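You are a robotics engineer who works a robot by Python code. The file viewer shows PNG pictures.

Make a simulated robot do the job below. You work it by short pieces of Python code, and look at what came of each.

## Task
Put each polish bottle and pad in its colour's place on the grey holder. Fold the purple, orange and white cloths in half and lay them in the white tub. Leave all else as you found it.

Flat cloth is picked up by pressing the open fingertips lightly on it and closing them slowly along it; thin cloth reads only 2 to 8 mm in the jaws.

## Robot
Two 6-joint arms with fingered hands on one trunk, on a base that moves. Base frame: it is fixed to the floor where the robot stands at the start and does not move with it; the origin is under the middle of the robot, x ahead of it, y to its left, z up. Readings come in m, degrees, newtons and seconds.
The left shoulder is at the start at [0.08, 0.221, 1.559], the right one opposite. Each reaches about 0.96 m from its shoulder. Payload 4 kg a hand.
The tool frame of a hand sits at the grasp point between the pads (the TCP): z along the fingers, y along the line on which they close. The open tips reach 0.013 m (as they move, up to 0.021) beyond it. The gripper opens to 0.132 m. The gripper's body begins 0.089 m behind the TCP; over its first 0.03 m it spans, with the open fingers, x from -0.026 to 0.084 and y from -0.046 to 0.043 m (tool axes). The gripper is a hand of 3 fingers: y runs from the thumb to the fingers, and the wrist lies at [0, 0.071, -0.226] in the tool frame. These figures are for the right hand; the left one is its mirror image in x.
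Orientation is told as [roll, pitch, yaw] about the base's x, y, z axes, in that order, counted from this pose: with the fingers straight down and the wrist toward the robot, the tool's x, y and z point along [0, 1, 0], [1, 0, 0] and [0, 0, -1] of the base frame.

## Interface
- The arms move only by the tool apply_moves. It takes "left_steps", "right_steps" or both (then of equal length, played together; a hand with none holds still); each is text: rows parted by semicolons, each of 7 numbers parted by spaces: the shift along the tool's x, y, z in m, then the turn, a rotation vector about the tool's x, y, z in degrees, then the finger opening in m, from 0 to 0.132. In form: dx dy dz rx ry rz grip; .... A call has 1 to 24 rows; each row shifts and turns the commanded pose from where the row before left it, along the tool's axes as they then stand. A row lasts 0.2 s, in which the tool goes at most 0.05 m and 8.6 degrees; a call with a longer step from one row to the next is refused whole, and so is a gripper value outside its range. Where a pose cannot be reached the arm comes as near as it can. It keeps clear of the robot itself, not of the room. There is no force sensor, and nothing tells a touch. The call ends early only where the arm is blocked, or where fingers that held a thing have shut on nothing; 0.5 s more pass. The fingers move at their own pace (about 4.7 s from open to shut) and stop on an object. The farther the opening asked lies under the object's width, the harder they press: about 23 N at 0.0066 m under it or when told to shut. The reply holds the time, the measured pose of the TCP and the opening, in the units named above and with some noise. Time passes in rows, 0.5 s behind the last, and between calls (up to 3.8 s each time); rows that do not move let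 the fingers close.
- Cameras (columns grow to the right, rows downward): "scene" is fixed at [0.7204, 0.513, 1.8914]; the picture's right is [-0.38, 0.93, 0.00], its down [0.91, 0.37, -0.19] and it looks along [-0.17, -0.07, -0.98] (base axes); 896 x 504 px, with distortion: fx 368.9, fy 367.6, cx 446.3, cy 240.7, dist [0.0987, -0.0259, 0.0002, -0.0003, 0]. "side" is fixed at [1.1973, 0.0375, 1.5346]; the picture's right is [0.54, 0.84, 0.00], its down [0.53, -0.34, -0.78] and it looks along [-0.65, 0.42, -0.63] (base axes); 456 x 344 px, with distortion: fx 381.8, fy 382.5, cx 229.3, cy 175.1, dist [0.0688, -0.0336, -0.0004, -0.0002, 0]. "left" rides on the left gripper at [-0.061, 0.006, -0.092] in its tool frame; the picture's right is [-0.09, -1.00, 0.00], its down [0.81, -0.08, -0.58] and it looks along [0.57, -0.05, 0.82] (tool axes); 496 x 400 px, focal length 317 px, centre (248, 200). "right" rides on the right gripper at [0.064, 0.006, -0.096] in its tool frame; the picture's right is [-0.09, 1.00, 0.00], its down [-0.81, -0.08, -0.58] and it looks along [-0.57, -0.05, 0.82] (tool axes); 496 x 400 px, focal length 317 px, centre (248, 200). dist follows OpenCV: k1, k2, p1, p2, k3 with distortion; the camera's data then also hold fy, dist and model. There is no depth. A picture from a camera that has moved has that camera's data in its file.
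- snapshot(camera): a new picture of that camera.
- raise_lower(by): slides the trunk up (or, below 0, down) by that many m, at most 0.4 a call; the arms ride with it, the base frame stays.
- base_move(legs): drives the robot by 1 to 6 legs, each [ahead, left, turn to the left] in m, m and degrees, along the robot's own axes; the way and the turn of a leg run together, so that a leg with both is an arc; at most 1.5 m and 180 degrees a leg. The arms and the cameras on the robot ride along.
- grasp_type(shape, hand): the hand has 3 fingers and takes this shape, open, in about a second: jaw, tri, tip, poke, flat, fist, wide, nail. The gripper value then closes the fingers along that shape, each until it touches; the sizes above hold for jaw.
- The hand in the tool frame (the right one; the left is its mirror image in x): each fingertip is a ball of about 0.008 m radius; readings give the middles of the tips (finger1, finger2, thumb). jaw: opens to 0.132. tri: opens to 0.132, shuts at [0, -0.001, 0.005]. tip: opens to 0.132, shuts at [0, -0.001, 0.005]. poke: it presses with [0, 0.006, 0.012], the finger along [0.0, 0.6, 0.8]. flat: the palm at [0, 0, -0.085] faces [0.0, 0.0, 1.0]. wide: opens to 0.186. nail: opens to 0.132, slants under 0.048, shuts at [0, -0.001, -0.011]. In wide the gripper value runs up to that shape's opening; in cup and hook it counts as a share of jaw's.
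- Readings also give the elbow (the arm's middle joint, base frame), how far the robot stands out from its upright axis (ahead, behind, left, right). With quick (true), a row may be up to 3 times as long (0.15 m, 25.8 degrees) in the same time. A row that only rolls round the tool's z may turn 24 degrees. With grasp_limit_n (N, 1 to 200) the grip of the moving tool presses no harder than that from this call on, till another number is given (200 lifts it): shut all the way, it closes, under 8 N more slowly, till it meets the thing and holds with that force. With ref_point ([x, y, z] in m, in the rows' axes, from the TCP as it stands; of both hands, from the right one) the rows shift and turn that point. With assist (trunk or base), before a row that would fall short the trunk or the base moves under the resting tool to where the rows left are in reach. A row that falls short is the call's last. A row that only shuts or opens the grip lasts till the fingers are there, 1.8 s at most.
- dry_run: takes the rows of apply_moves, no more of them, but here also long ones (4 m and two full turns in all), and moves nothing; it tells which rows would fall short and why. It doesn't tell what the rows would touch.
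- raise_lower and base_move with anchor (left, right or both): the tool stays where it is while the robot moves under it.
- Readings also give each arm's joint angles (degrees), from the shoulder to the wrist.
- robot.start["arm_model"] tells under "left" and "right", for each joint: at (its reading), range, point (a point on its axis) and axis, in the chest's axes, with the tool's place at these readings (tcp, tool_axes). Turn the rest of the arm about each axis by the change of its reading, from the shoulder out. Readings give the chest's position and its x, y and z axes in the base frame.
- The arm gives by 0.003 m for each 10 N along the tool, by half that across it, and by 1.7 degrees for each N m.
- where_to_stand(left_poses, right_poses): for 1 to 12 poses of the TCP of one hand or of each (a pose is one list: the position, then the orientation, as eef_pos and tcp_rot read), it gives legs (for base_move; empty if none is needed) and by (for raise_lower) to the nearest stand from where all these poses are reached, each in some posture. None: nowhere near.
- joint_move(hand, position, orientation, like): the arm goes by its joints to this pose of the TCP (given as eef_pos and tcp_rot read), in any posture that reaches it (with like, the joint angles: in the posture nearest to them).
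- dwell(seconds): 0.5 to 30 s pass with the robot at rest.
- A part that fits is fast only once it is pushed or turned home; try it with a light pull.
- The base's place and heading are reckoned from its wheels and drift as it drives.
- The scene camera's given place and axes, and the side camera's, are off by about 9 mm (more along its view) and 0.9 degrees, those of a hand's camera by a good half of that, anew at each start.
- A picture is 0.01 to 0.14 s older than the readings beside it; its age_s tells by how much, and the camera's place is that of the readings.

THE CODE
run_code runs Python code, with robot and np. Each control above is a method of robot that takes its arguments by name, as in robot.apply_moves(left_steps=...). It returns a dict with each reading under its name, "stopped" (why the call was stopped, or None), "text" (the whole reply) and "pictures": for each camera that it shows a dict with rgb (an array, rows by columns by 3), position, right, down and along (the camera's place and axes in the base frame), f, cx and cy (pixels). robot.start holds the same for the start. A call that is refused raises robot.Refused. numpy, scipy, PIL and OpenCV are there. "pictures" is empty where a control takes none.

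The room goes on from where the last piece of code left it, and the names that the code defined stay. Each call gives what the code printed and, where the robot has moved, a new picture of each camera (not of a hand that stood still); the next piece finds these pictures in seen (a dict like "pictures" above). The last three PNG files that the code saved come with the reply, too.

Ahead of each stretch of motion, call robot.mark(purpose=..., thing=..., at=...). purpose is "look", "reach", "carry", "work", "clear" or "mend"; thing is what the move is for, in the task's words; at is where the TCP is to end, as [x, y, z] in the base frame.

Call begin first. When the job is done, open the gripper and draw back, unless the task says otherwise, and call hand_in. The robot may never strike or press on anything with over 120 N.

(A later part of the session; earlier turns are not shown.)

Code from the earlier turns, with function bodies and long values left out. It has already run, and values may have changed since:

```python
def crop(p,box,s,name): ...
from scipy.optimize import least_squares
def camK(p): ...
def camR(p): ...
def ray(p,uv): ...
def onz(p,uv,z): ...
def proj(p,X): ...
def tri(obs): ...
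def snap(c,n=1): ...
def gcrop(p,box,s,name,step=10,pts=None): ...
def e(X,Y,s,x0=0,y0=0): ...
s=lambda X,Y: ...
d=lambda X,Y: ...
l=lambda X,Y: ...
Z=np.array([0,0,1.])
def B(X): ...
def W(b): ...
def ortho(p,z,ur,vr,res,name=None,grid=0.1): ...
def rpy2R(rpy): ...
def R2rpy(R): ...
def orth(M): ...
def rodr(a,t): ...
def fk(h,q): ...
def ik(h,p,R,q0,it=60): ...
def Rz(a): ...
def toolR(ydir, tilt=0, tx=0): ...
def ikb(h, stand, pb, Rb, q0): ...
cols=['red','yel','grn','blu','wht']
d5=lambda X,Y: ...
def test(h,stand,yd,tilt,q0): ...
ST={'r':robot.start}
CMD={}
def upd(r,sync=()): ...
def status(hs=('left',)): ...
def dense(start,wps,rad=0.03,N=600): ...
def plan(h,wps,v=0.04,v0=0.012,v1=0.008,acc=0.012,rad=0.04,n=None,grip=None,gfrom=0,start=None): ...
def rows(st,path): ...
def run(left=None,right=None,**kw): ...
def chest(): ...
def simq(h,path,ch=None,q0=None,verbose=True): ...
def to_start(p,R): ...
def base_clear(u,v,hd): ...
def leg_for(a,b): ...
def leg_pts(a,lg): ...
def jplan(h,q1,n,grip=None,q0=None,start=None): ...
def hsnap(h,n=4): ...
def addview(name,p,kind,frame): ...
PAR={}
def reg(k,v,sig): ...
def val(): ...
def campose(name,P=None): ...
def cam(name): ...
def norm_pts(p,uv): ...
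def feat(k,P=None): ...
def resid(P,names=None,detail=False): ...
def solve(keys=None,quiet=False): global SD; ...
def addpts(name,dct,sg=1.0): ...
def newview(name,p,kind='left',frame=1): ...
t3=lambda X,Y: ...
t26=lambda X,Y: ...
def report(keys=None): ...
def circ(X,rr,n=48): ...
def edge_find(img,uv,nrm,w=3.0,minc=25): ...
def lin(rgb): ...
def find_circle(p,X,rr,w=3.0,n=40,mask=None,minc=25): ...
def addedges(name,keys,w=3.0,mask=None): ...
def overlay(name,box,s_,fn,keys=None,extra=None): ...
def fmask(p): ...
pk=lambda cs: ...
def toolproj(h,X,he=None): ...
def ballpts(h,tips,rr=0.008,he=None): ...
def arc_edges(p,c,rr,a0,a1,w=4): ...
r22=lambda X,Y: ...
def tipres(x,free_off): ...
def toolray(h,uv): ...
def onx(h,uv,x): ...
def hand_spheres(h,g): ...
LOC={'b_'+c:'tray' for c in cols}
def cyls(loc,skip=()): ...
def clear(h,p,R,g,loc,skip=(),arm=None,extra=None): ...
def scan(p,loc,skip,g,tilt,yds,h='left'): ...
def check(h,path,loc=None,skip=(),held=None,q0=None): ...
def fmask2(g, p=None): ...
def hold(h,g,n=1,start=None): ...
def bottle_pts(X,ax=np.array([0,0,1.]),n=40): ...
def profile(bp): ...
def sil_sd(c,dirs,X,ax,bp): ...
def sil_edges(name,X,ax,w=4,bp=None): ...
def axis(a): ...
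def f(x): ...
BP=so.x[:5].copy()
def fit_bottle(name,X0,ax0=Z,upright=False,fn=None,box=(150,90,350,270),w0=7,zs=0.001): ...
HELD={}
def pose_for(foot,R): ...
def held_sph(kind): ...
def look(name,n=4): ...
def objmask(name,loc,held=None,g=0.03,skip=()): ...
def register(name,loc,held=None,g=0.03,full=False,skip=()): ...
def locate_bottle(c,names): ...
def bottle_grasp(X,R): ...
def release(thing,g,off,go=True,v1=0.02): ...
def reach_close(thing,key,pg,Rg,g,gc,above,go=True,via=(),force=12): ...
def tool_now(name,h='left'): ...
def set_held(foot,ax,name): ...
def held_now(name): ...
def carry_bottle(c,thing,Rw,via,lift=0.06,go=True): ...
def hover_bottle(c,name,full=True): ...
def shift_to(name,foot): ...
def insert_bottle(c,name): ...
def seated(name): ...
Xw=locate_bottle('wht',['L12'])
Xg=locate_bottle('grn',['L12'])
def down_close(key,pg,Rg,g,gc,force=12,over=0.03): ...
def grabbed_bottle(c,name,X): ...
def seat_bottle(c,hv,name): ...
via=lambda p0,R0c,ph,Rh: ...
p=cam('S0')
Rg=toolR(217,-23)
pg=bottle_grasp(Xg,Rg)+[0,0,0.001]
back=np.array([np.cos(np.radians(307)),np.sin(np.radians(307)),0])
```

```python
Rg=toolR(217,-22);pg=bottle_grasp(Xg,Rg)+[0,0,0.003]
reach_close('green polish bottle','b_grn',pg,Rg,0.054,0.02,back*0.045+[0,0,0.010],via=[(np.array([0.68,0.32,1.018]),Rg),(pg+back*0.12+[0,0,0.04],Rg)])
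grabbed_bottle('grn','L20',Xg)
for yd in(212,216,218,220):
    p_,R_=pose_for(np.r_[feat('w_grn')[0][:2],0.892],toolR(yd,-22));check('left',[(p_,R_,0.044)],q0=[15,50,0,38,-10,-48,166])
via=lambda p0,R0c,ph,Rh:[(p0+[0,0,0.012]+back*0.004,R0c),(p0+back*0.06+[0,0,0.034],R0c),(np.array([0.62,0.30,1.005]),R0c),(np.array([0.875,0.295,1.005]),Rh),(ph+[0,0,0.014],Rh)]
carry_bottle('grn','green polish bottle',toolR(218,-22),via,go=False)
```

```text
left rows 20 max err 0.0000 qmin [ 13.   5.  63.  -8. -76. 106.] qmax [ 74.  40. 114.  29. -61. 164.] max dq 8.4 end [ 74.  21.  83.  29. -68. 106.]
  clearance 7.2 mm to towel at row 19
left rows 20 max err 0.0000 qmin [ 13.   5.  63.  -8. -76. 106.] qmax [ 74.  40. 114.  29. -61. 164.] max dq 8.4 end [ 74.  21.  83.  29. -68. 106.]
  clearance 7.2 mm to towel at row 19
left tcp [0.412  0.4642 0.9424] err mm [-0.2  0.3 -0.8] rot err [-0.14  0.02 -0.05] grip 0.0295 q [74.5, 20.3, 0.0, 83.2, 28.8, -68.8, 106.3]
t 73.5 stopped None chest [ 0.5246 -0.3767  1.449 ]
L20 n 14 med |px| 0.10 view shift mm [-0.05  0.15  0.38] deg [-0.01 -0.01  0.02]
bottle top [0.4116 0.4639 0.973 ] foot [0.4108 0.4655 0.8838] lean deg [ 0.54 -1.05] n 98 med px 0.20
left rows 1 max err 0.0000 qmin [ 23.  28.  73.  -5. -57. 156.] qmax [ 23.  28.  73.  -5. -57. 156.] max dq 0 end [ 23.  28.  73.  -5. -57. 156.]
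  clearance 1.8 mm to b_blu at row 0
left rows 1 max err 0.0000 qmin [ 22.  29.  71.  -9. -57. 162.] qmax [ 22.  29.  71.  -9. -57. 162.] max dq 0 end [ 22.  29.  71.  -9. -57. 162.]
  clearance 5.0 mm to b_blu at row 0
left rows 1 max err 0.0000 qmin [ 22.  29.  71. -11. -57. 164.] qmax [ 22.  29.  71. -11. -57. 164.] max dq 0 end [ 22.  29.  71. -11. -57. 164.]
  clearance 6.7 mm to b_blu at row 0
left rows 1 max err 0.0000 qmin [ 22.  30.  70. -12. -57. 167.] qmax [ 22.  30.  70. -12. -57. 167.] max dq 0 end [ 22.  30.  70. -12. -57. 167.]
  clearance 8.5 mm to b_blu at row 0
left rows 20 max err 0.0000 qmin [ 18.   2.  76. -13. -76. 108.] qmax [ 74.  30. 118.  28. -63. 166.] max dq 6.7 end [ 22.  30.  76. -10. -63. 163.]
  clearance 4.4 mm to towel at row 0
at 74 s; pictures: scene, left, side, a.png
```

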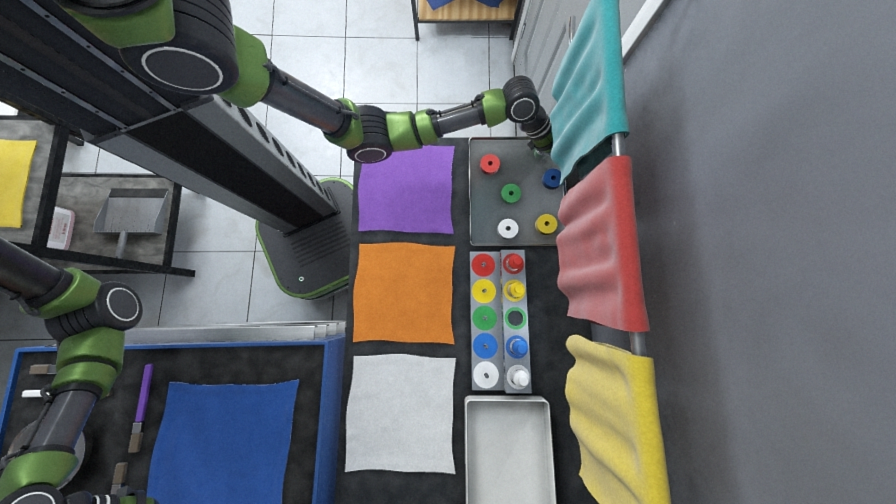

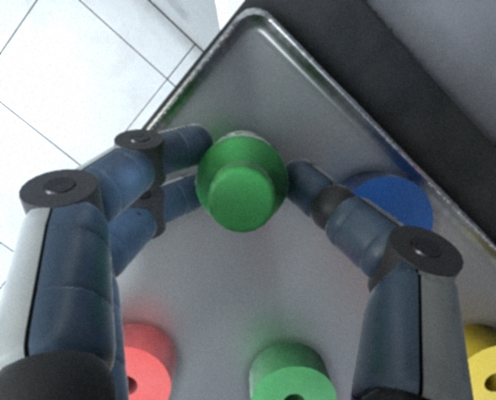

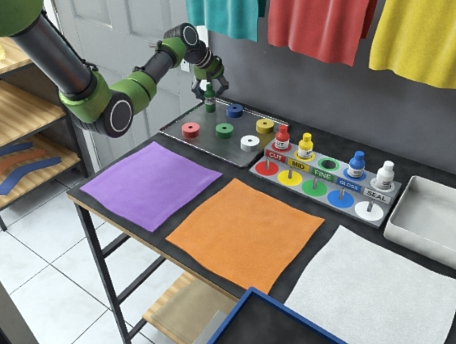

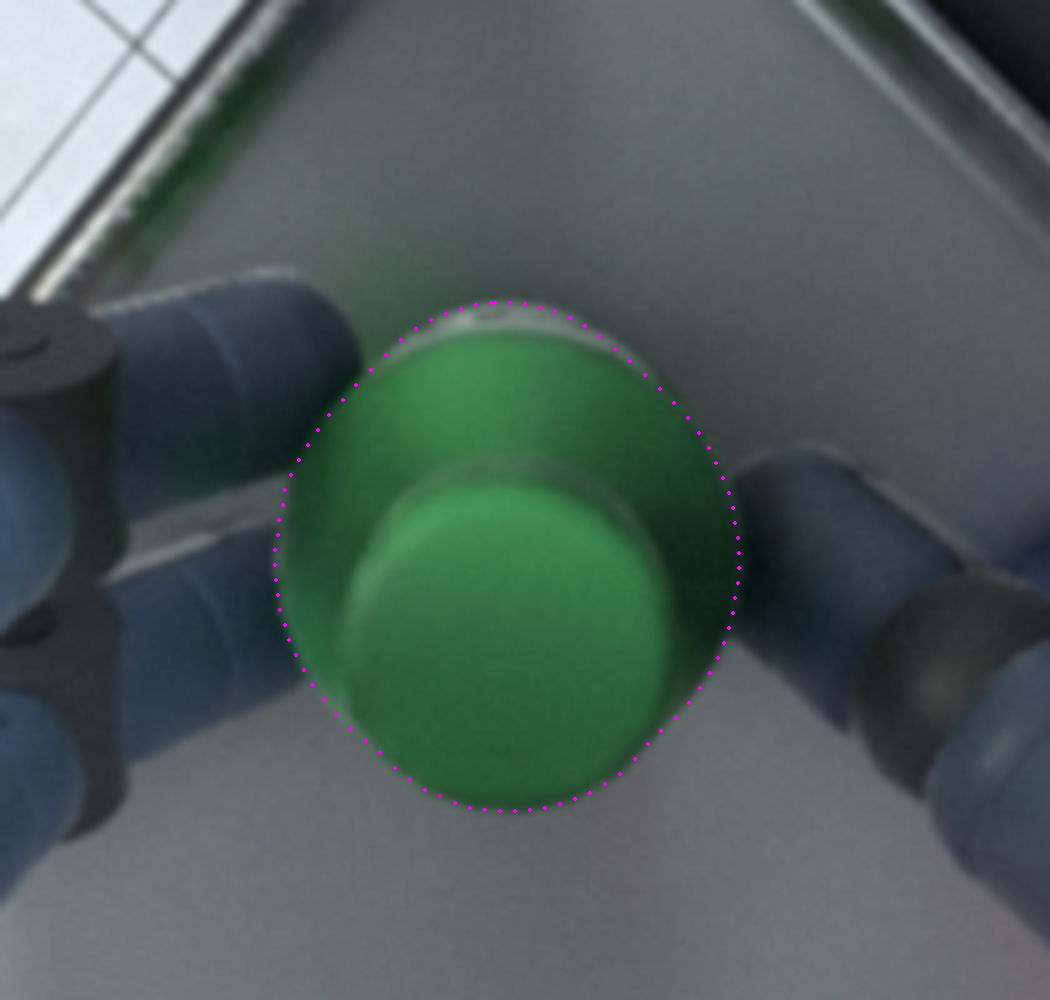

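```python
carry_bottle('grn','green polish bottle',toolR(219,-22),via)
Xb,axb=hover_bottle('grn','L21',full=False)
```

```text
left rows 20 max err 0.0000 qmin [ 18.   2.  75. -13. -76. 108.] qmax [ 74.  30. 118.  28. -63. 167.] max dq 6.7 end [ 22.  30.  75. -11. -63. 164.]
  clearance 4.4 mm to towel at row 0
left tcp [0.8739 0.3757 0.9888] err mm [-0.5  0.3  0.2] rot err [-0.02 -0.16 -0.04] grip 0.031 q [22.3, 29.2, 0.0, 77.5, -10.3, -63.9, 163.9]
t 78.1 stopped None chest [ 0.5264 -0.3768  1.449 ]
L21 n 126 med |px| 0.15 view shift mm [ 0.32 -0.19 -0.42] deg [ 0.   -0.02 -0.01]
bottle top [0.8732 0.375  1.0205] foot [0.874  0.3767 0.9313] lean deg [-0.55 -1.08] n 105 med px 0.30
well [0.874  0.3754 0.9196]
at 78 s; pictures: scene, left, side, a.png
```

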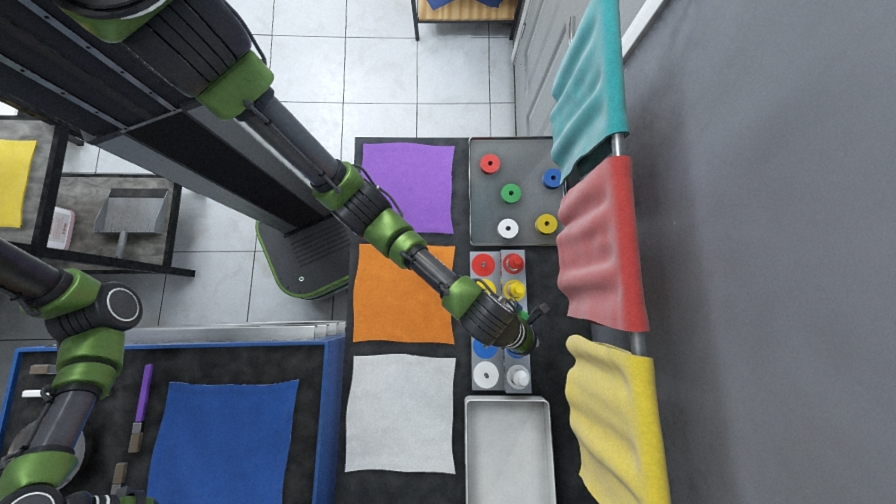

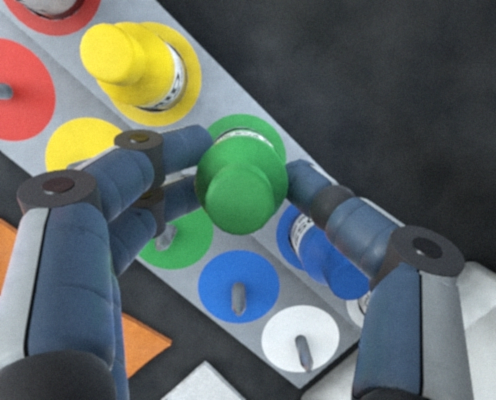

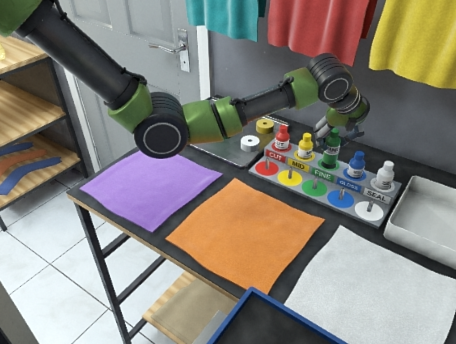

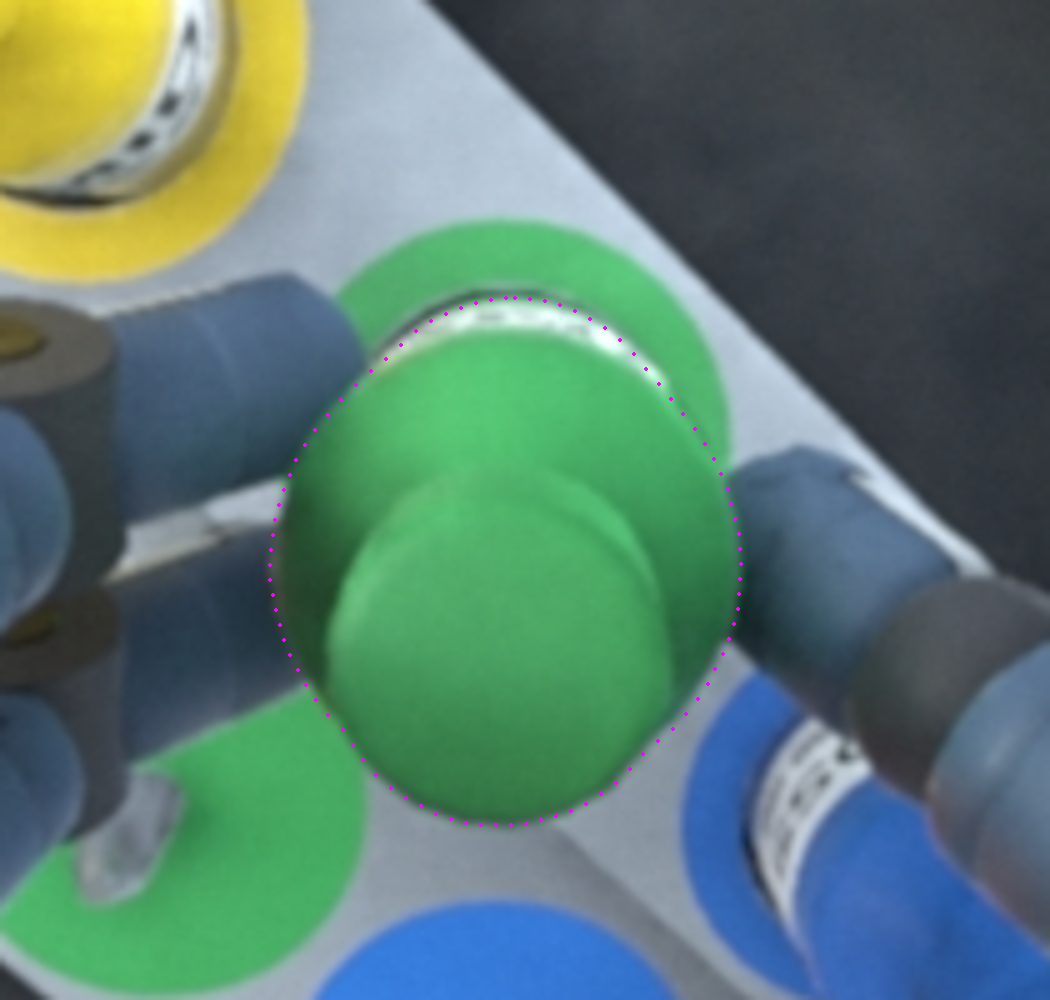

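```python
seat_bottle('grn','L21','L22')
release('green polish bottle',0.044,[np.array([0.002,-0.008,0.038]),np.array([-0.004,-0.04,0.064])])
look('L23');register('L23',LOC,g=0.044,full=True);report(['he_left','holder','rad','zs']+['p_'+c for c in cols])
t24=lambda X,Y:e(X,Y,2.4)
X,rr=tri([(cam('L19'),t24(586,700)),(cam('S0'),s(934,806)),(cam('D0'),d(1170,664))]);print('tub rim near corner',B(X),rr)
X,rr=tri([(cam('L19'),t24(996,133)),(cam('S0'),s(1095,806)),(cam('D0'),d(1240,530))]);print('tub rim far corner',B(X),rr)
p=cam('L19')
for uv in[(590,680),(660,570),(720,480),(800,380),(900,250),(985,140)]: print('rim',B(onz(p,t24(*uv),0.933)))
for uv in[(575,610),(640,515),(700,425),(790,305),(890,165)]: print('foot',B(onz(p,t24(*uv),0.886)))
print('step',B(onz(p,t24(705,402),0.9196)),B(onz(p,t24(838,211),0.9196)),B(onz(p,t24(500,270),0.9196)),'deck',B(onz(p,t24(561,574),0.8916)))
Xp=feat('d_grn')[0]
for z in(0.922,0.925,0.928): print('peg tip',z,proj(p,W([Xp[0],Xp[1],z])),t24(46,184))
```

```text
left rows 6 max err 0.0000 qmin [ 22.  30.  70. -11. -63. 164.] qmax [ 22.  30.  75. -11. -58. 165.] max dq 1.5 end [ 22.  30.  70. -11. -58. 165.]
  clearance 6.9 mm to b_blu at row 5
left tcp [0.8746 0.3755 0.9503] err mm [-0.4  0.2  0.5] rot err [-0.01 -0.03 -0.04] grip 0.0295 q [22.3, 29.3, 0.0, 71.3, -10.7, -59.0, 165.0]
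t 79.7 stopped None chest [ 0.5263 -0.3771  1.449 ]
bottle top [0.8754 0.3756 0.9806] foot [0.8727 0.376  0.8914] lean deg [ 1.73 -0.26] n 101 med px 0.22
top vs expected mm [ 1.5  0.3 -1.7]
left rows 4 max err 0.0000 qmin [ 20.  27.  74. -12. -71. 165.] qmax [ 22.  30.  86. -11. -63. 165.] max dq 4.8 end [ 20.  27.  86. -12. -71. 165.]
  clearance 5.5 mm to b_grn at row 1
left tcp [0.8712 0.335  1.013 ] err mm [ 0.3 -0.3 -0.8] rot err [-0.01 -0.03 -0.14] grip 0.0434 q [19.7, 26.0, 0.0, 87.2, -11.4, -71.8, 165.1]
t 82.3 stopped None chest [ 0.5263 -0.3773  1.449 ]
L23 n 159 med |px| 0.11 view shift mm [ 0.18  0.03 -0.34] deg [ 0.01 -0.01  0.  ]
he_left [ 0.0019  0.0041 -0.0172 -0.0011  0.0025 -0.0042] +- [0.0006 0.0006 0.0011 0.0009 0.0006 0.0008]
holder [0.8744 0.2993 0.0063 0.0699 0.0759 0.892  0.9198] +- [0.0006 0.0006 0.0008 0.0001 0.0001 0.0011 0.0011]
rad [0.0318 0.0277 0.0194 0.0272 0.0068 0.009 ] +- [0.   0.   0.   0.   0.   0.01]
zs [0.9057 0.9765] +- [0.0011 0.0016]
p_red [0.4474 0.3198] +- [0.0006 0.0006]
p_yel [0.6218 0.471 ] +- [0.0007 0.0007]
p_grn [0.5346 0.3766] +- [0.0006 0.0006]
p_blu [0.4905 0.494 ] +- [0.0007 0.0007]
p_wht [0.6354 0.3661] +- [0.0006 0.0006]
tub rim near corner [1.0701 0.2498 0.9331] [0.0006 0.001  0.0012]
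tub rim far corner [1.0681 0.4414 0.9261] [0.0027 0.0013 0.0039]
rim [1.0676 0.2568 0.933 ]
rim [1.0649 0.2983 0.933 ]
rim [1.0635 0.3301 0.933 ]
rim [1.0651 0.3649 0.933 ]
rim [1.0661 0.4058 0.933 ]
rim [1.0669 0.4377 0.933 ]
foot [1.0634 0.2541 0.886 ]
foot [1.0626 0.2973 0.886 ]
foot [1.0615 0.335  0.886 ]
foot [1.0629 0.3833 0.886 ]
foot [1.0631 0.4337 0.886 ]
step [1.0502 0.3449 0.9196] [1.0499 0.4073 0.9196] [0.9814 0.344  0.9196] deck [1.0502 0.2655 0.8916]
peg tip 0.922 [[24.2039 76.9318]] (18.666666666666668, 76.16666666666667)
peg tip 0.925 [[21.0056 76.5449]] (18.666666666666668, 76.16666666666667)
peg tip 0.928 [[17.7121 76.1465]] (18.666666666666668, 76.16666666666667)
at 82 s; pictures: scene, left, side
```

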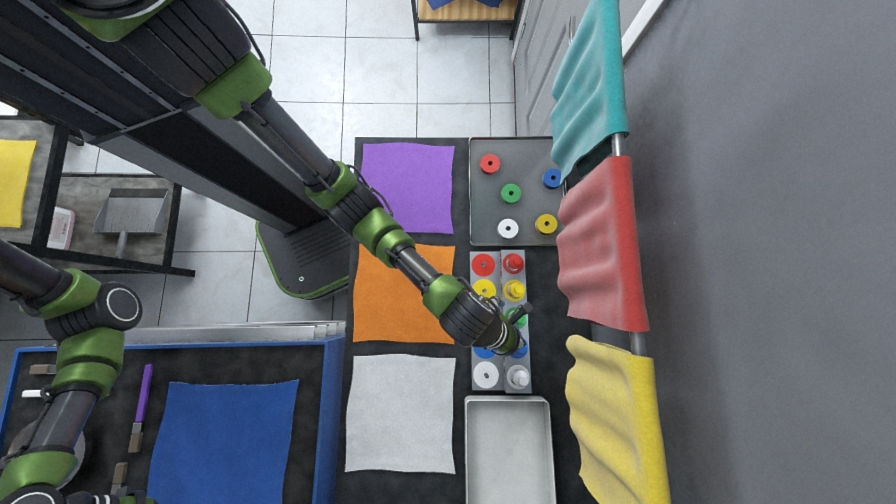

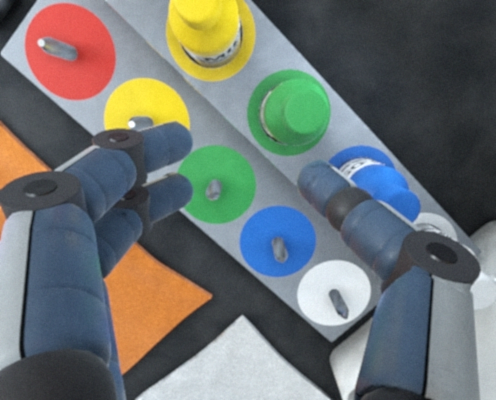

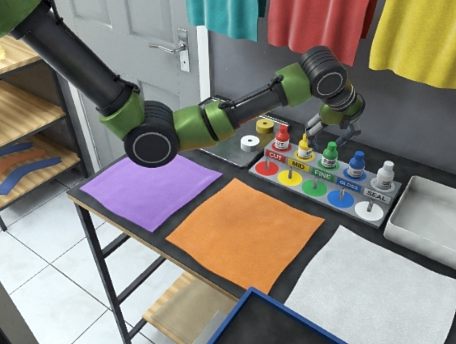

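```python
def clear(h,p,R,g,loc,skip=(),arm=None,extra=None):
    sp=hand_spheres(h,g);C=sp[:,:3]@R.T+p;rr=sp[:,3]
    if arm is not None:
        pts,axs=arm
        ex=[np.r_[pts[5]+axs[5]*t,.045] for t in(-.02,0,.02)]+[np.r_[pts[3]*(1-t)+pts[5]*t,.047] for t in np.linspace(.2,.9,6)]+[np.r_[pts[3],.075]]
        ex=np.array(ex);C=np.r_[C,ex[:,:3]];rr=np.r_[rr,ex[:,3]]
    if extra is not None: C=np.r_[C,extra[:,:3]];rr=np.r_[rr,extra[:,3]]
    best=(9,'')
    for k,u,v,r_,zt in cyls(loc,skip):
        dd=np.hypot(np.maximum(np.hypot(C[:,0]-u,C[:,1]-v)-r_,0),np.maximum(C[:,2]-zt-(0.002 if k[:3]=='peg' else 0),0))-rr
        best=min(best,(dd.min(),k))
    H=PAR['holder'][0];Cs=C.copy();Cs[:,1]-=(C[:,0]-H[0])*H[2]
    for k,lo,hi in(('towel',[0.2,0.412,1.162],[1.5,0.7,1.8]),('step',[H[0]-.176,H[1]+.0443,0],[H[0]+.176,H[1]+.107,H[6]]),('tub',[1.061,.245,0],[1.4,.445,.933])):
        if k in skip: continue
        CC=Cs if k=='step' else C
        dd=np.linalg.norm(np.maximum(np.maximum(np.array(lo)-CC,CC-hi),0),axis=1)-rr;best=min(best,(dd.min(),k))
    return best
POFF=np.array([0,0.0007,0.0047])   # pad axis point at finger-tip height, tool frame
def pad_pose(xy,zfoot,R,hh=0.0135): return np.r_[xy,zfoot+hh]-R@POFF
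def scan2(xy,zf,loc,skip,g,tilt,yds):
    o=[]
    for yd in yds:
        R=toolR(yd,tilt);p=pad_pose(xy,zf,R);Q,E,PT,AX=simq('left',[(p,R,g)],q0=[40,20,0,90,10,-70,130],verbose=False)
        cl=clear('left',p,R,g,loc,skip,(PT[0],AX[0]));o.append('%d:%s'%(yd,'X' if E[0]>1e-3 else '%.1f%s(%d)'%(cl[0]*1000,cl[1].replace('_',''),Q[0][6])))
    return ' '.join(o)
for tilt in(-12,-20):
  print('TILT',tilt);loc=dict(LOC)
  for c in['wht','blu','grn','yel','red']:
    print('pick',c,scan2(feat('p_'+c)[0][:2],0.8855,loc,['p_'+c],0.068,tilt,[110,130,150,180,210,225,240,250]))
    loc['p_'+c]='holder';print('  place',scan2(feat('d_'+c)[0][:2],0.893,loc,['p_'+c,'peg_'+c],0.058,tilt,[130,135,140,145,150,210,215,220,225]))
```

```text
TILT -12
pick wht 110:X 130:-8.7towel(52) 150:10.1step(69) 180:-0.3step(95) 210:4.3step(126) 225:11.0step(145) 240:21.3step(164) 250:X
  place 130:-2.8step(68) 135:-1.2step(74) 140:0.8step(79) 145:-2.2tub(85) 150:-4.9tub(90) 210:-8.4tub(170) 215:X 220:X 225:X
pick blu 110:X 130:X 150:-40.4towel(43) 180:-20.5towel(75) 210:-18.3towel(105) 225:-15.6towel(122) 240:-11.6towel(141) 250:-8.5towel(155)
  place 130:-2.8step(73) 135:-1.2step(77) 140:0.8step(82) 145:3.2step(87) 150:4.7pwht(91) 210:0.6pwht(164) 215:3.8pwht(171) 220:X 225:X
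pick grn 110:X 130:X 150:4.1towel(60) 180:20.0pred(86) 210:19.8pred(114) 225:20.7pred(131) 240:24.1pred(150) 250:28.7pred(163)
  place 130:-2.8step(72) 135:-1.2step(76) 140:0.8step(81) 145:3.2step(85) 150:4.7pblu(90) 210:0.6pblu(157) 215:3.8pblu(164) 220:7.3pblu(171) 225:X
pick yel 110:X 130:-42.4towel(36) 150:-20.2towel(59) 180:-20.0towel(87) 210:-9.2towel(119) 225:-1.6towel(138) 240:-1.3towel(158) 250:X
  place 130:-2.8step(69) 135:-1.2step(74) 140:0.8step(78) 145:3.2step(82) 150:4.7pgrn(87) 210:0.6pgrn(150) 215:3.8pgrn(157) 220:7.3pgrn(163) 225:4.3step(170)
pick red 110:X 130:X 150:X 180:96.2towel(78) 210:122.1towel(104) 225:121.5towel(120) 240:118.5towel(137) 250:115.3towel(150)
  place 130:-2.8step(65) 135:-1.2step(70) 140:0.8step(74) 145:3.2step(78) 150:4.7pyel(82) 210:0.6pyel(143) 215:3.8pyel(149) 220:7.3pyel(155) 225:4.3step(162)
TILT -20
pick wht 110:X 130:11.2towel(47) 150:12.3step(64) 180:-0.3step(91) 210:2.1step(125) 225:8.0step(146) 240:17.1step(167) 250:X
  place 130:-1.6step(67) 135:0.3step(73) 140:2.5step(78) 145:-0.2tub(83) 150:-3.3tub(88) 210:X 215:X 220:X 225:X
pick blu 110:X 130:X 150:-11.6towel(41) 180:-12.0towel(71) 210:-2.8towel(103) 225:1.6towel(122) 240:4.0towel(144) 250:0.5towel(159)
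  place 130:-1.6step(69) 135:0.3step(73) 140:2.5step(78) 145:4.9step(83) 150:3.5peggrn(88) 210:-0.7pwht(167) 215:X 220:X 225:X
pick grn 110:X 130:X 150:31.3towel(55) 180:17.6pred(81) 210:19.5pred(112) 225:21.6pred(131) 240:25.5pred(152) 250:30.0pred(166)
  place 130:-1.6step(67) 135:0.3step(72) 140:2.5step(76) 145:4.9step(81) 150:3.5pegyel(86) 210:-0.7pblu(160) 215:2.2pblu(167) 220:X 225:X
pick yel 110:X 130:-17.2towel(34) 150:-12.2towel(55) 180:-4.4towel(84) 210:17.6towel(118) 225:19.1towel(139) 240:11.4towel(162) 250:X
  place 130:-1.6step(64) 135:0.3step(68) 140:2.5step(73) 145:4.9step(77) 150:3.5pegred(82) 210:-0.7pgrn(152) 215:2.2pgrn(159) 220:5.2pgrn(166) 225:X
pick red 110:X 130:X 150:X 180:127.6towel(72) 210:130.2towel(100) 225:132.6towel(118) 240:131.9towel(138) 250:125.7towel(153)
  place 130:-1.6step(60) 135:0.3step(64) 140:2.5step(68) 145:4.9step(72) 150:5.6pyel(76) 210:-0.7pyel(144) 215:2.2pyel(151) 220:5.2pyel(158) 225:5.7step(164)
at 82 s; pictures: none, as the robot has not moved
```

```python
ZT=0.8856;PH=0.020
Rg=toolR(146,-20);pg=pad_pose(feat('p_wht')[0][:2],ZT,Rg,0.0146);print(pg)
reach_close('white pad','p_wht',pg,Rg,0.067,0.035,np.array([-0.004,-0.008,0.075]),via=[(np.array([0.70,0.325,1.018]),toolR(165,-20))],force=10)
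print(ST['r']['left_fingertips'])
look('L24');LOC['p_wht']='hand'
p=cam('L24');X=feat('p_wht')[0]
gcrop(p,(150,70,350,260),5,'a.png',step=0,pts=proj(p,W(np.r_[circ(X,.0272),circ(X,.0068,20),circ(X-[0,0,PH],.0068,20)])))
```

```text
[0.6351 0.3644 0.9046]
left rows 16 max err 0.0000 qmin [  21.   12.   82.   -9. -109.   61.] qmax [ 60.  25. 108.  47. -72. 162.] max dq 9.3 end [  60.   17.   82.   45. -102.   61.]
  clearance 6.3 mm to p_wht at row 15
left rows 16 max err 0.0000 qmin [  21.   12.   82.   -9. -109.   61.] qmax [ 60.  25. 108.  47. -72. 162.] max dq 9.3 end [  60.   17.   82.   45. -102.   61.]
  clearance 14.2 mm to p_grn at row 15
left tcp [0.635  0.3645 0.9043] err mm [-0.1  0.1 -0.3] rot err [-0.    0.   -0.15] grip 0.0443 q [60.0, 16.3, 0.0, 83.0, 44.8, -102.2, 61.2]
t 87.1 stopped None chest [ 0.5252 -0.3768  1.449 ]
[[-0.0123, 0.0292, 0.0052], [0.0116, 0.0304, 0.0054], [0.0001, -0.0291, 0.0029]]
at 87 s; pictures: scene, left, side, a.png
```

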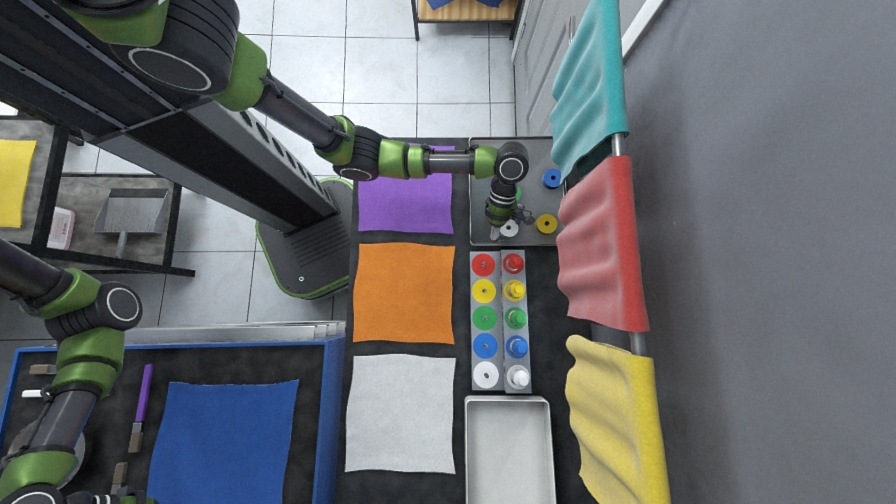

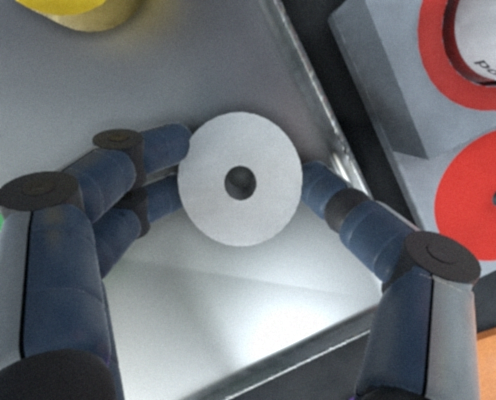

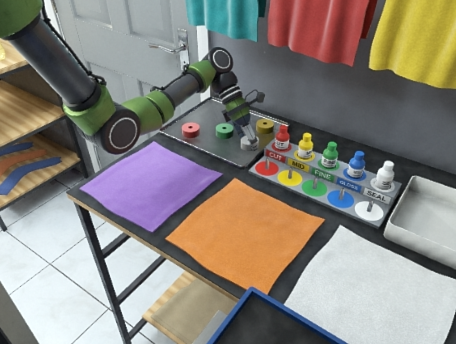

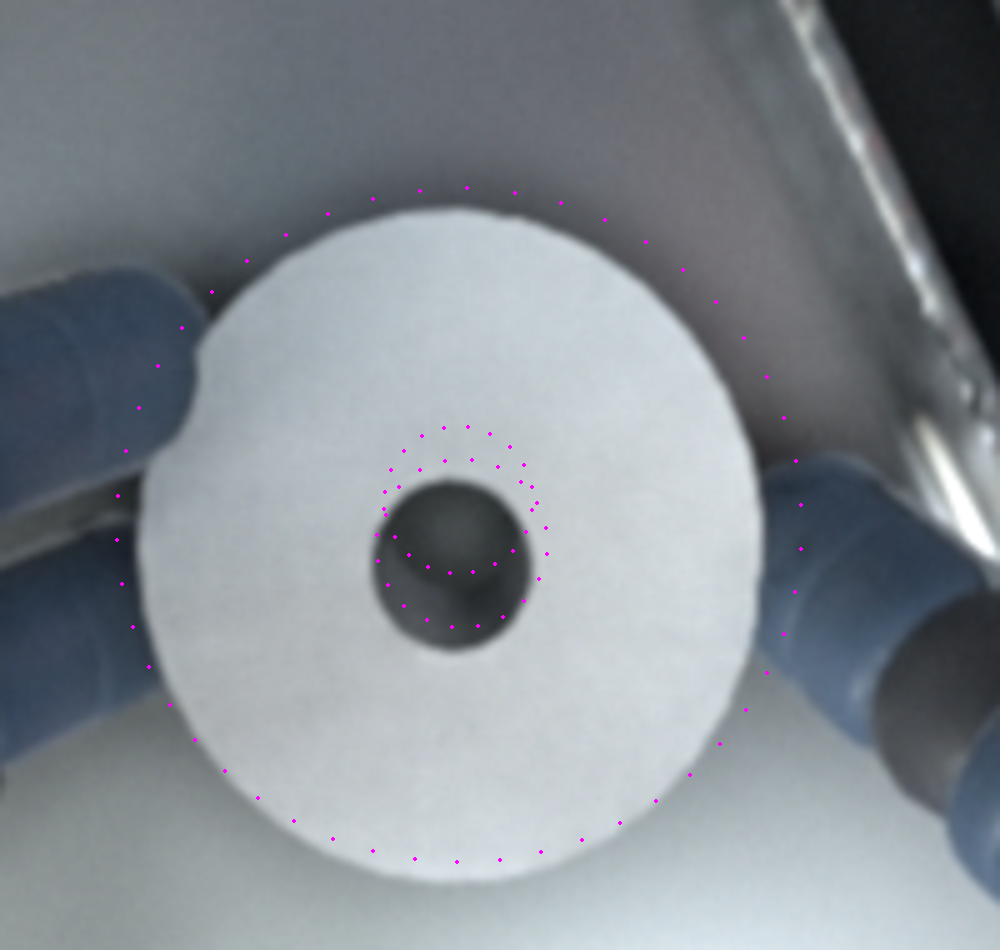

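```python
def fit_pad(name,X0,ax0=Z,fn='a.png',zs=0.0007,w0=7):
    """top centre from the outer rim and the hole, both squeezed along the tool's y"""
    c,R=campose(name);p=cam(name);Rt=tool_now(name)[1];x=np.r_[X0,0.94,0.96,0.0272];g=ST['r']['left_grip_width']
    ey=Rt[:,1]-ax0*(Rt[:,1]@ax0);ey/=np.linalg.norm(ey);ex=np.cross(ey,ax0)
    def ring(X,a,b,n): t=np.arange(n)*2*np.pi/n;return X+a*np.outer(np.cos(t),ex)+b*np.outer(np.sin(t),ey)
    def edges(P3,w):
        uv=proj(p,W(P3));tg=np.roll(uv,-1,0)-np.roll(uv,1,0);nr=np.c_[tg[:,1],-tg[:,0]];nr/=np.linalg.norm(nr,axis=1)[:,None]
        q,_=edge_find(lin(p['rgb']),uv,nr,w,12);return norm_pts(p,q)@R.T
    def res(dd,X,a,k):
        t=((X-c)@ax0)/(dd@ax0);q=c+dd*t[:,None]-X;return (np.hypot(q@ex,q@ey/k)-a)*316.6/t
    for w in(w0,4,2.5):
        eo=edges(ring(x[:3],x[5],x[5]*x[3],60),w);eh=edges(ring(x[:3],.0068,.0068*x[4],28),min(w,5))
        sc=0.4 if w<5 else 1.5
        so=least_squares(lambda y:np.r_[res(eo,y[:3],y[5],y[3])/sc,res(eh,y[:3],.0068,y[4])/sc,(y[2]-X0[2])/zs*5,(y[5]-.0272)/0.0002],x,loss='cauchy',x_scale=[.001]*3+[.03,.03,.001]);x=so.x
    X=x[:3];print('pad top',X,'squeeze',x[3:5].round(3),'r %.4f'%x[5],'med px %.2f'%(np.median(np.abs(so.fun))*.4))
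    if fn: gcrop(p,(160,90,330,260),6,fn,step=0,pts=proj(p,W(np.r_[ring(X,x[5],x[5]*x[3],60),ring(X,.0068,.0068*x[4],20),ring(X-ax0*PH,.0068,.0068*x[4],20)])))
    return X
def grabbed_pad(c,name,new=True):
    LOC['p_'+c]='hand'
    if new: look(name)
    X=fit_pad(name,np.r_[feat('p_'+c)[0][:2],ZT+PH]);set_held(X-[0,0,PH],Z,name);print('moved mm',((X-feat('p_'+c)[0])*1000).round(1),'held foot',HELD['foot'])
PEGZ=0.928
def carry_pad(c,thing,Rw,via,go=True):
    D=feat('d_'+c)[0];ph,Rh=pose_for(np.r_[D[:2],PEGZ+0.005],Rw);p0,R0c=CMD['left'][:2]
    path=plan('left',via(p0,R0c,ph,Rh)+[(ph,Rh)],v=0.04,v0=0.008,v1=0.004,rad=0.04)
    cl,er=check('left',path,held=held_sph('p'))
    if go:
        assert cl>0.001 and er<1e-3
        robot.mark(purpose='carry',thing=thing,at=W(ph-[0,0,0.04]).tolist());return run(left=path)
def hover_pad(c,name):
    look(name);ft,ax=held_now(name);register(name,LOC,('p',ft,ax),g=0.045);ft,ax=held_now(name)
    X=fit_pad(name,ft+ax*PH,ax,w0=5,fn=None);set_held(X-ax*PH,ax,name);D=feat('d_'+c)[0]
    print('foot',X-ax*PH,'peg',D,'off mm',((D-(X-ax*PH))[:2]*1000).round(1),'slip mm',((X-ax*PH-ft)*1000).round(1))
    p=cam(name);gcrop(p,(160,90,330,260),6,'a.png',step=0,pts=proj(p,W(np.r_[circ(X,.0272),circ(X,.0068,20),circ(X-ax*PH,.0068,20),[np.r_[D[:2],PEGZ]]])))
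grabbed_pad('wht','L24',new=False)
via=lambda p0,R0c,ph,Rh:[(p0+[0,-0.003,0.055],R0c),(np.array([0.70,0.285,0.968]),Rh),(ph+[-0.03,-0.008,0.014],Rh),(ph+[0,0,0.012],Rh)]
carry_pad('wht','white pad',toolR(141,-20),via)
hover_pad('wht','L25')
```

```text
pad top [0.6339 0.3649 0.9056] squeeze [0.913 0.94 ] r 0.0272 med px 0.41
moved mm [-1.6 -1.2 -0.1] held foot [0.0068 0.0009 0.0174]
left rows 16 max err 0.0000 qmin [  20.   10.   58.   39. -108.   63.] qmax [ 60.  37. 101.  47. -75.  87.] max dq 6.4 end [ 20.  37.  58.  40. -75.  84.]
  clearance 15.1 mm to peg_wht at row 15
left tcp [1.0152 0.3    0.9524] err mm [0.1 0.  0.7] rot err [0.14 0.16 0.15] grip 0.035 q [20.1, 35.7, 0.0, 60.7, 39.2, -76.3, 85.1]
t 90.8 stopped None chest [ 0.5266 -0.3769  1.449 ]
L25 n 31 med |px| 0.31 view shift mm [-0.83  1.26  0.03] deg [0.04 0.04 0.06]
pad top [1.0152 0.3026 0.9538] squeeze [0.799 0.769] r 0.0282 med px 0.70
foot [1.0151 0.3027 0.9338] peg [1.0141 0.3002 0.892 ] off mm [-1.  -2.5] slip mm [1.9 0.8 0. ]
at 91 s; pictures: scene, left, side, a.png
```

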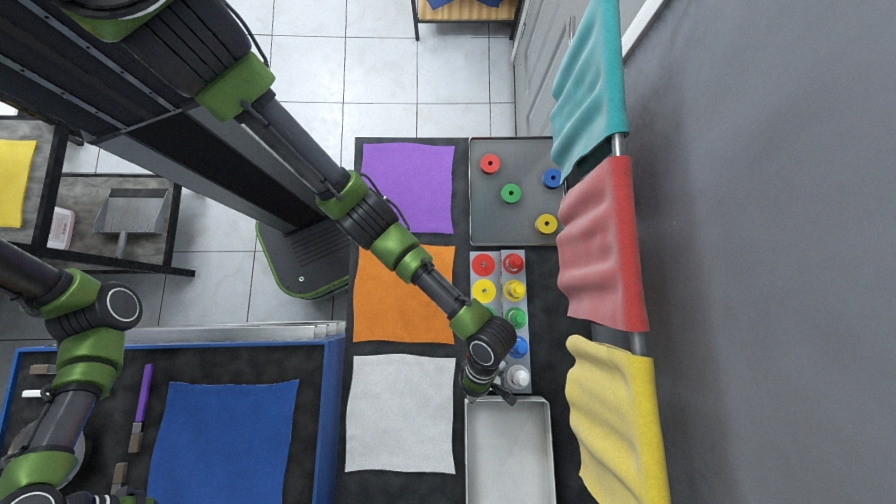

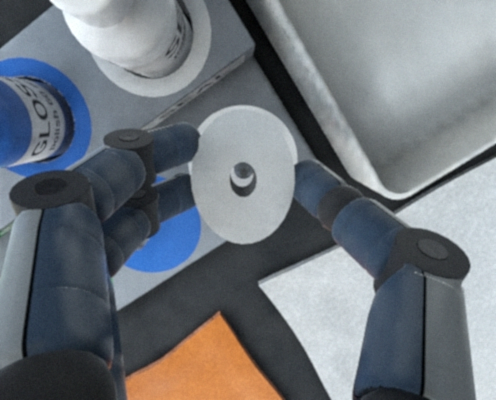

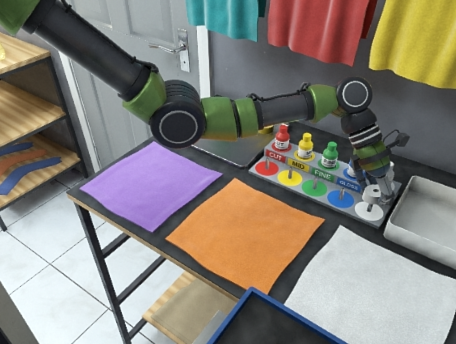

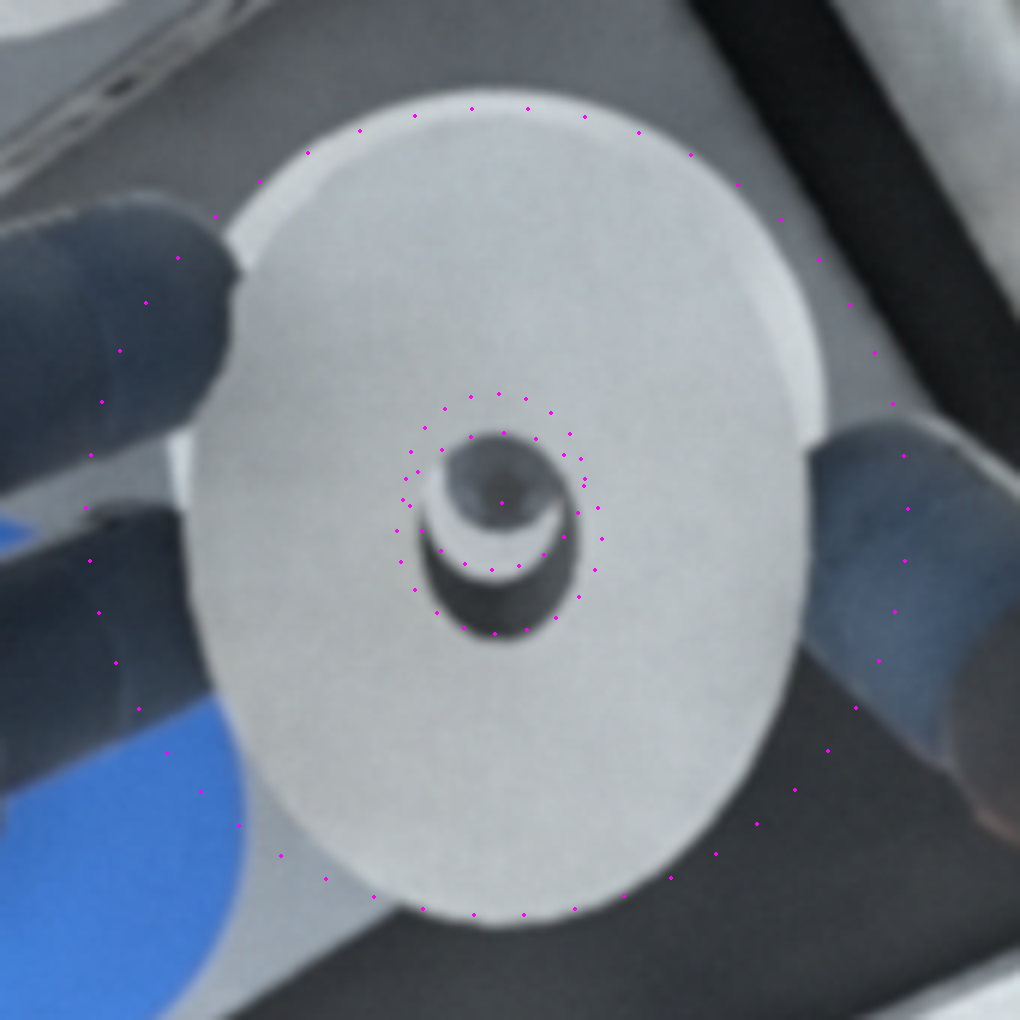

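```python
p0,R0c,g0=CMD['left'];dl=np.array([0.0004,-0.0012,0]);ft,ax=held_now('L25');dz=ft[2]-(0.892+0.001);print(dz)
path=plan('left',[(p0+dl+[0,0,-0.003],R0c),(p0+dl+[0,0,-dz],R0c)],v=0.009,v0=0.004,v1=0.003,acc=0.004,rad=0.002)
path=[(p,R,0.035 if p0[2]-p[2]<0.008 else 0.044) for p,R,g in path]
check('left',path,skip=['peg_wht'])
r=run(left=path)
look('L26');p=cam('L26');D=feat('d_wht')[0]
gcrop(p,(160,90,330,260),6,'a.png',step=0,pts=proj(p,W(np.r_[circ(D+[0,0,PH],.0272),circ(D+[0,0,PH],.0068,20),[np.r_[D[:2],PEGZ]]])))
```

```text
0.040753385772100414
left rows 7 max err 0.0000 qmin [ 20.  37.  50.  40. -75.  79.] qmax [ 20.  37.  58.  41. -70.  84.] max dq 1.6 end [ 20.  37.  50.  41. -70.  79.]
  clearance 3.8 mm to tub at row 6
left tcp [1.0158 0.2988 0.9116] err mm [0.3 0.  0.6] rot err [0.16 0.02 0.15] grip 0.0453 q [20.0, 36.2, 0.0, 53.0, 40.6, -70.7, 80.3]
t 92.8 stopped None chest [ 0.5264 -0.3772  1.449 ]
at 93 s; pictures: scene, left, side, a.png
```

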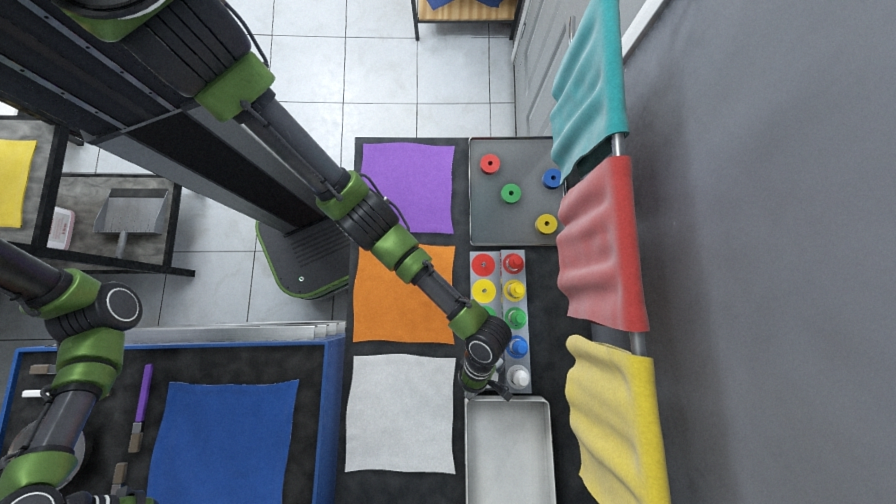

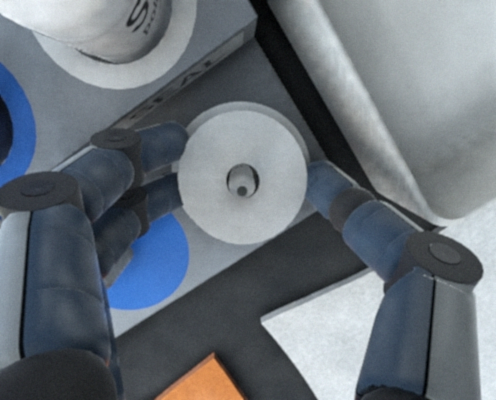

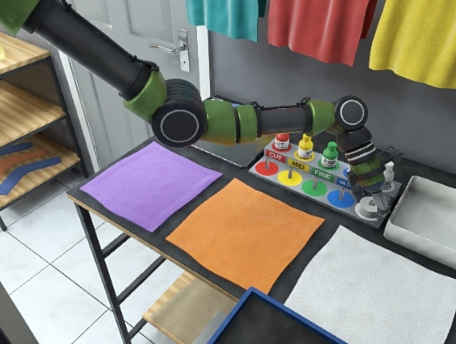

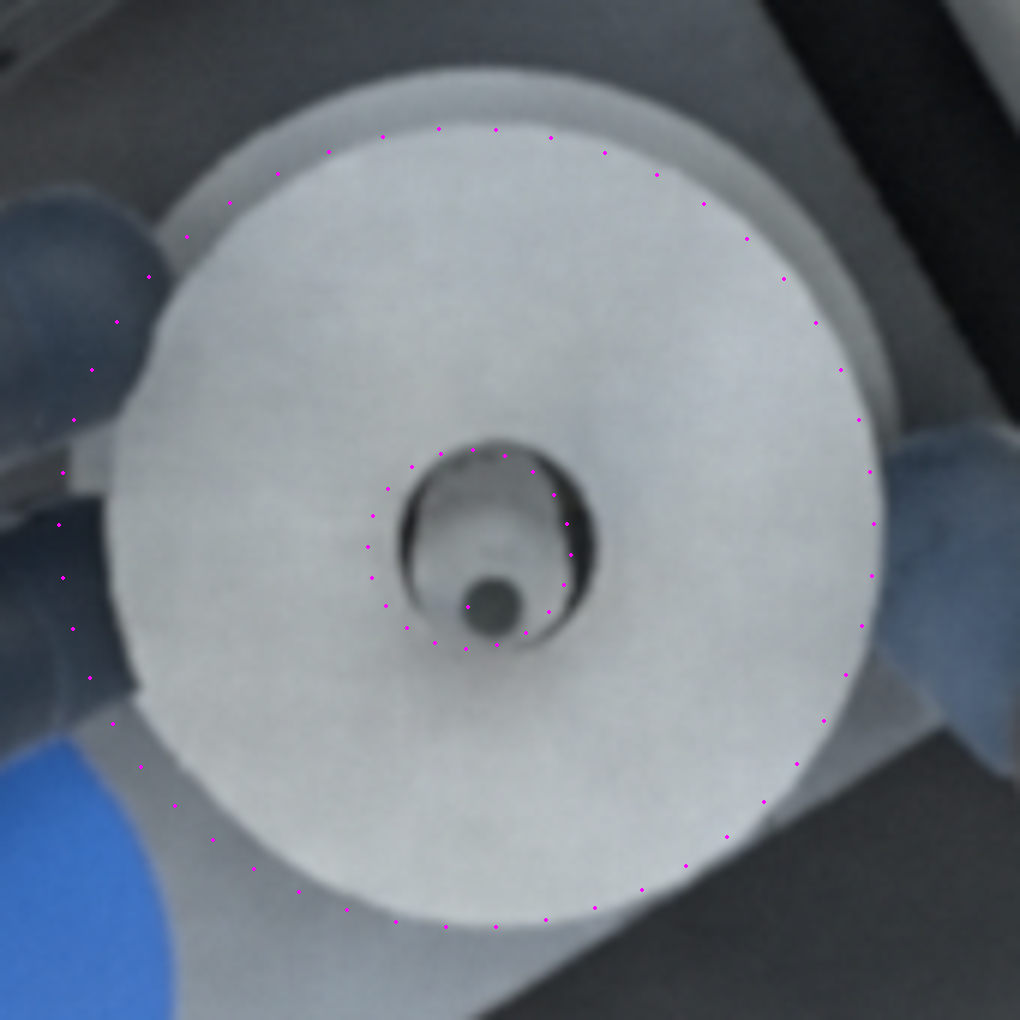

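```python
LOC['p_wht']='holder'
p0,R0c=CMD['left'][:2];rel=hold('left',0.056)
path=rel+plan('left',[(p0+[0,0,0.04],R0c),(p0+[-0.03,-0.02,0.06],R0c)],v=0.035,v0=0.008,v1=0.02,rad=0.02,start=rel[-1])
check('left',path,skip=['p_wht'])
robot.mark(purpose='clear',thing='white pad',at=W(path[-1][0]).tolist());r=run(left=path)
look('L27')
Rg=toolR(234,-23);pg=pad_pose(feat('p_blu')[0][:2],ZT,Rg,0.0148);print(pg)
back=np.array([np.cos(np.radians(324)),np.sin(np.radians(324)),0])
vb=[(np.array([0.72,0.27,0.985]),toolR(200,-22)),(np.array([0.565,0.39,0.955]),Rg)]
reach_close('blue pad','p_blu',pg,Rg,0.067,0.045,back*0.035+[0,0,0.018],via=vb,force=10,go=False)
```

```text
left rows 6 max err 0.0000 qmin [ 20.  30.  50.  39. -82.  79.] qmax [ 21.  37.  73.  41. -70.  89.] max dq 6.6 end [ 21.  30.  73.  39. -82.  89.]
  clearance 1.1 mm to tub at row 0
left tcp [0.9852 0.2784 0.9714] err mm [-0.4 -0.4  0.4] rot err [0.16 0.02 0.15] grip 0.0549 q [20.7, 29.2, 0.0, 74.7, 38.6, -82.5, 89.2]
t 94.9 stopped None chest [ 0.5264 -0.3771  1.449 ]
[0.4924 0.4934 0.9047]
left rows 21 max err 0.0000 qmin [ 21.   1.  70.  -1. -82.  91.] qmax [ 61.  28. 115.  38. -50. 148.] max dq 7.5 end [ 61.  24.  70.   8. -50. 136.]
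  clearance 5.5 mm to p_blu at row 19
left rows 21 max err 0.0000 qmin [ 21.   1.  70.  -1. -82.  91.] qmax [ 61.  28. 115.  38. -50. 148.] max dq 7.5 end [ 61.  24.  70.   8. -50. 136.]
  clearance 9.8 mm to towel at row 19
at 95 s; pictures: scene, left, side
```

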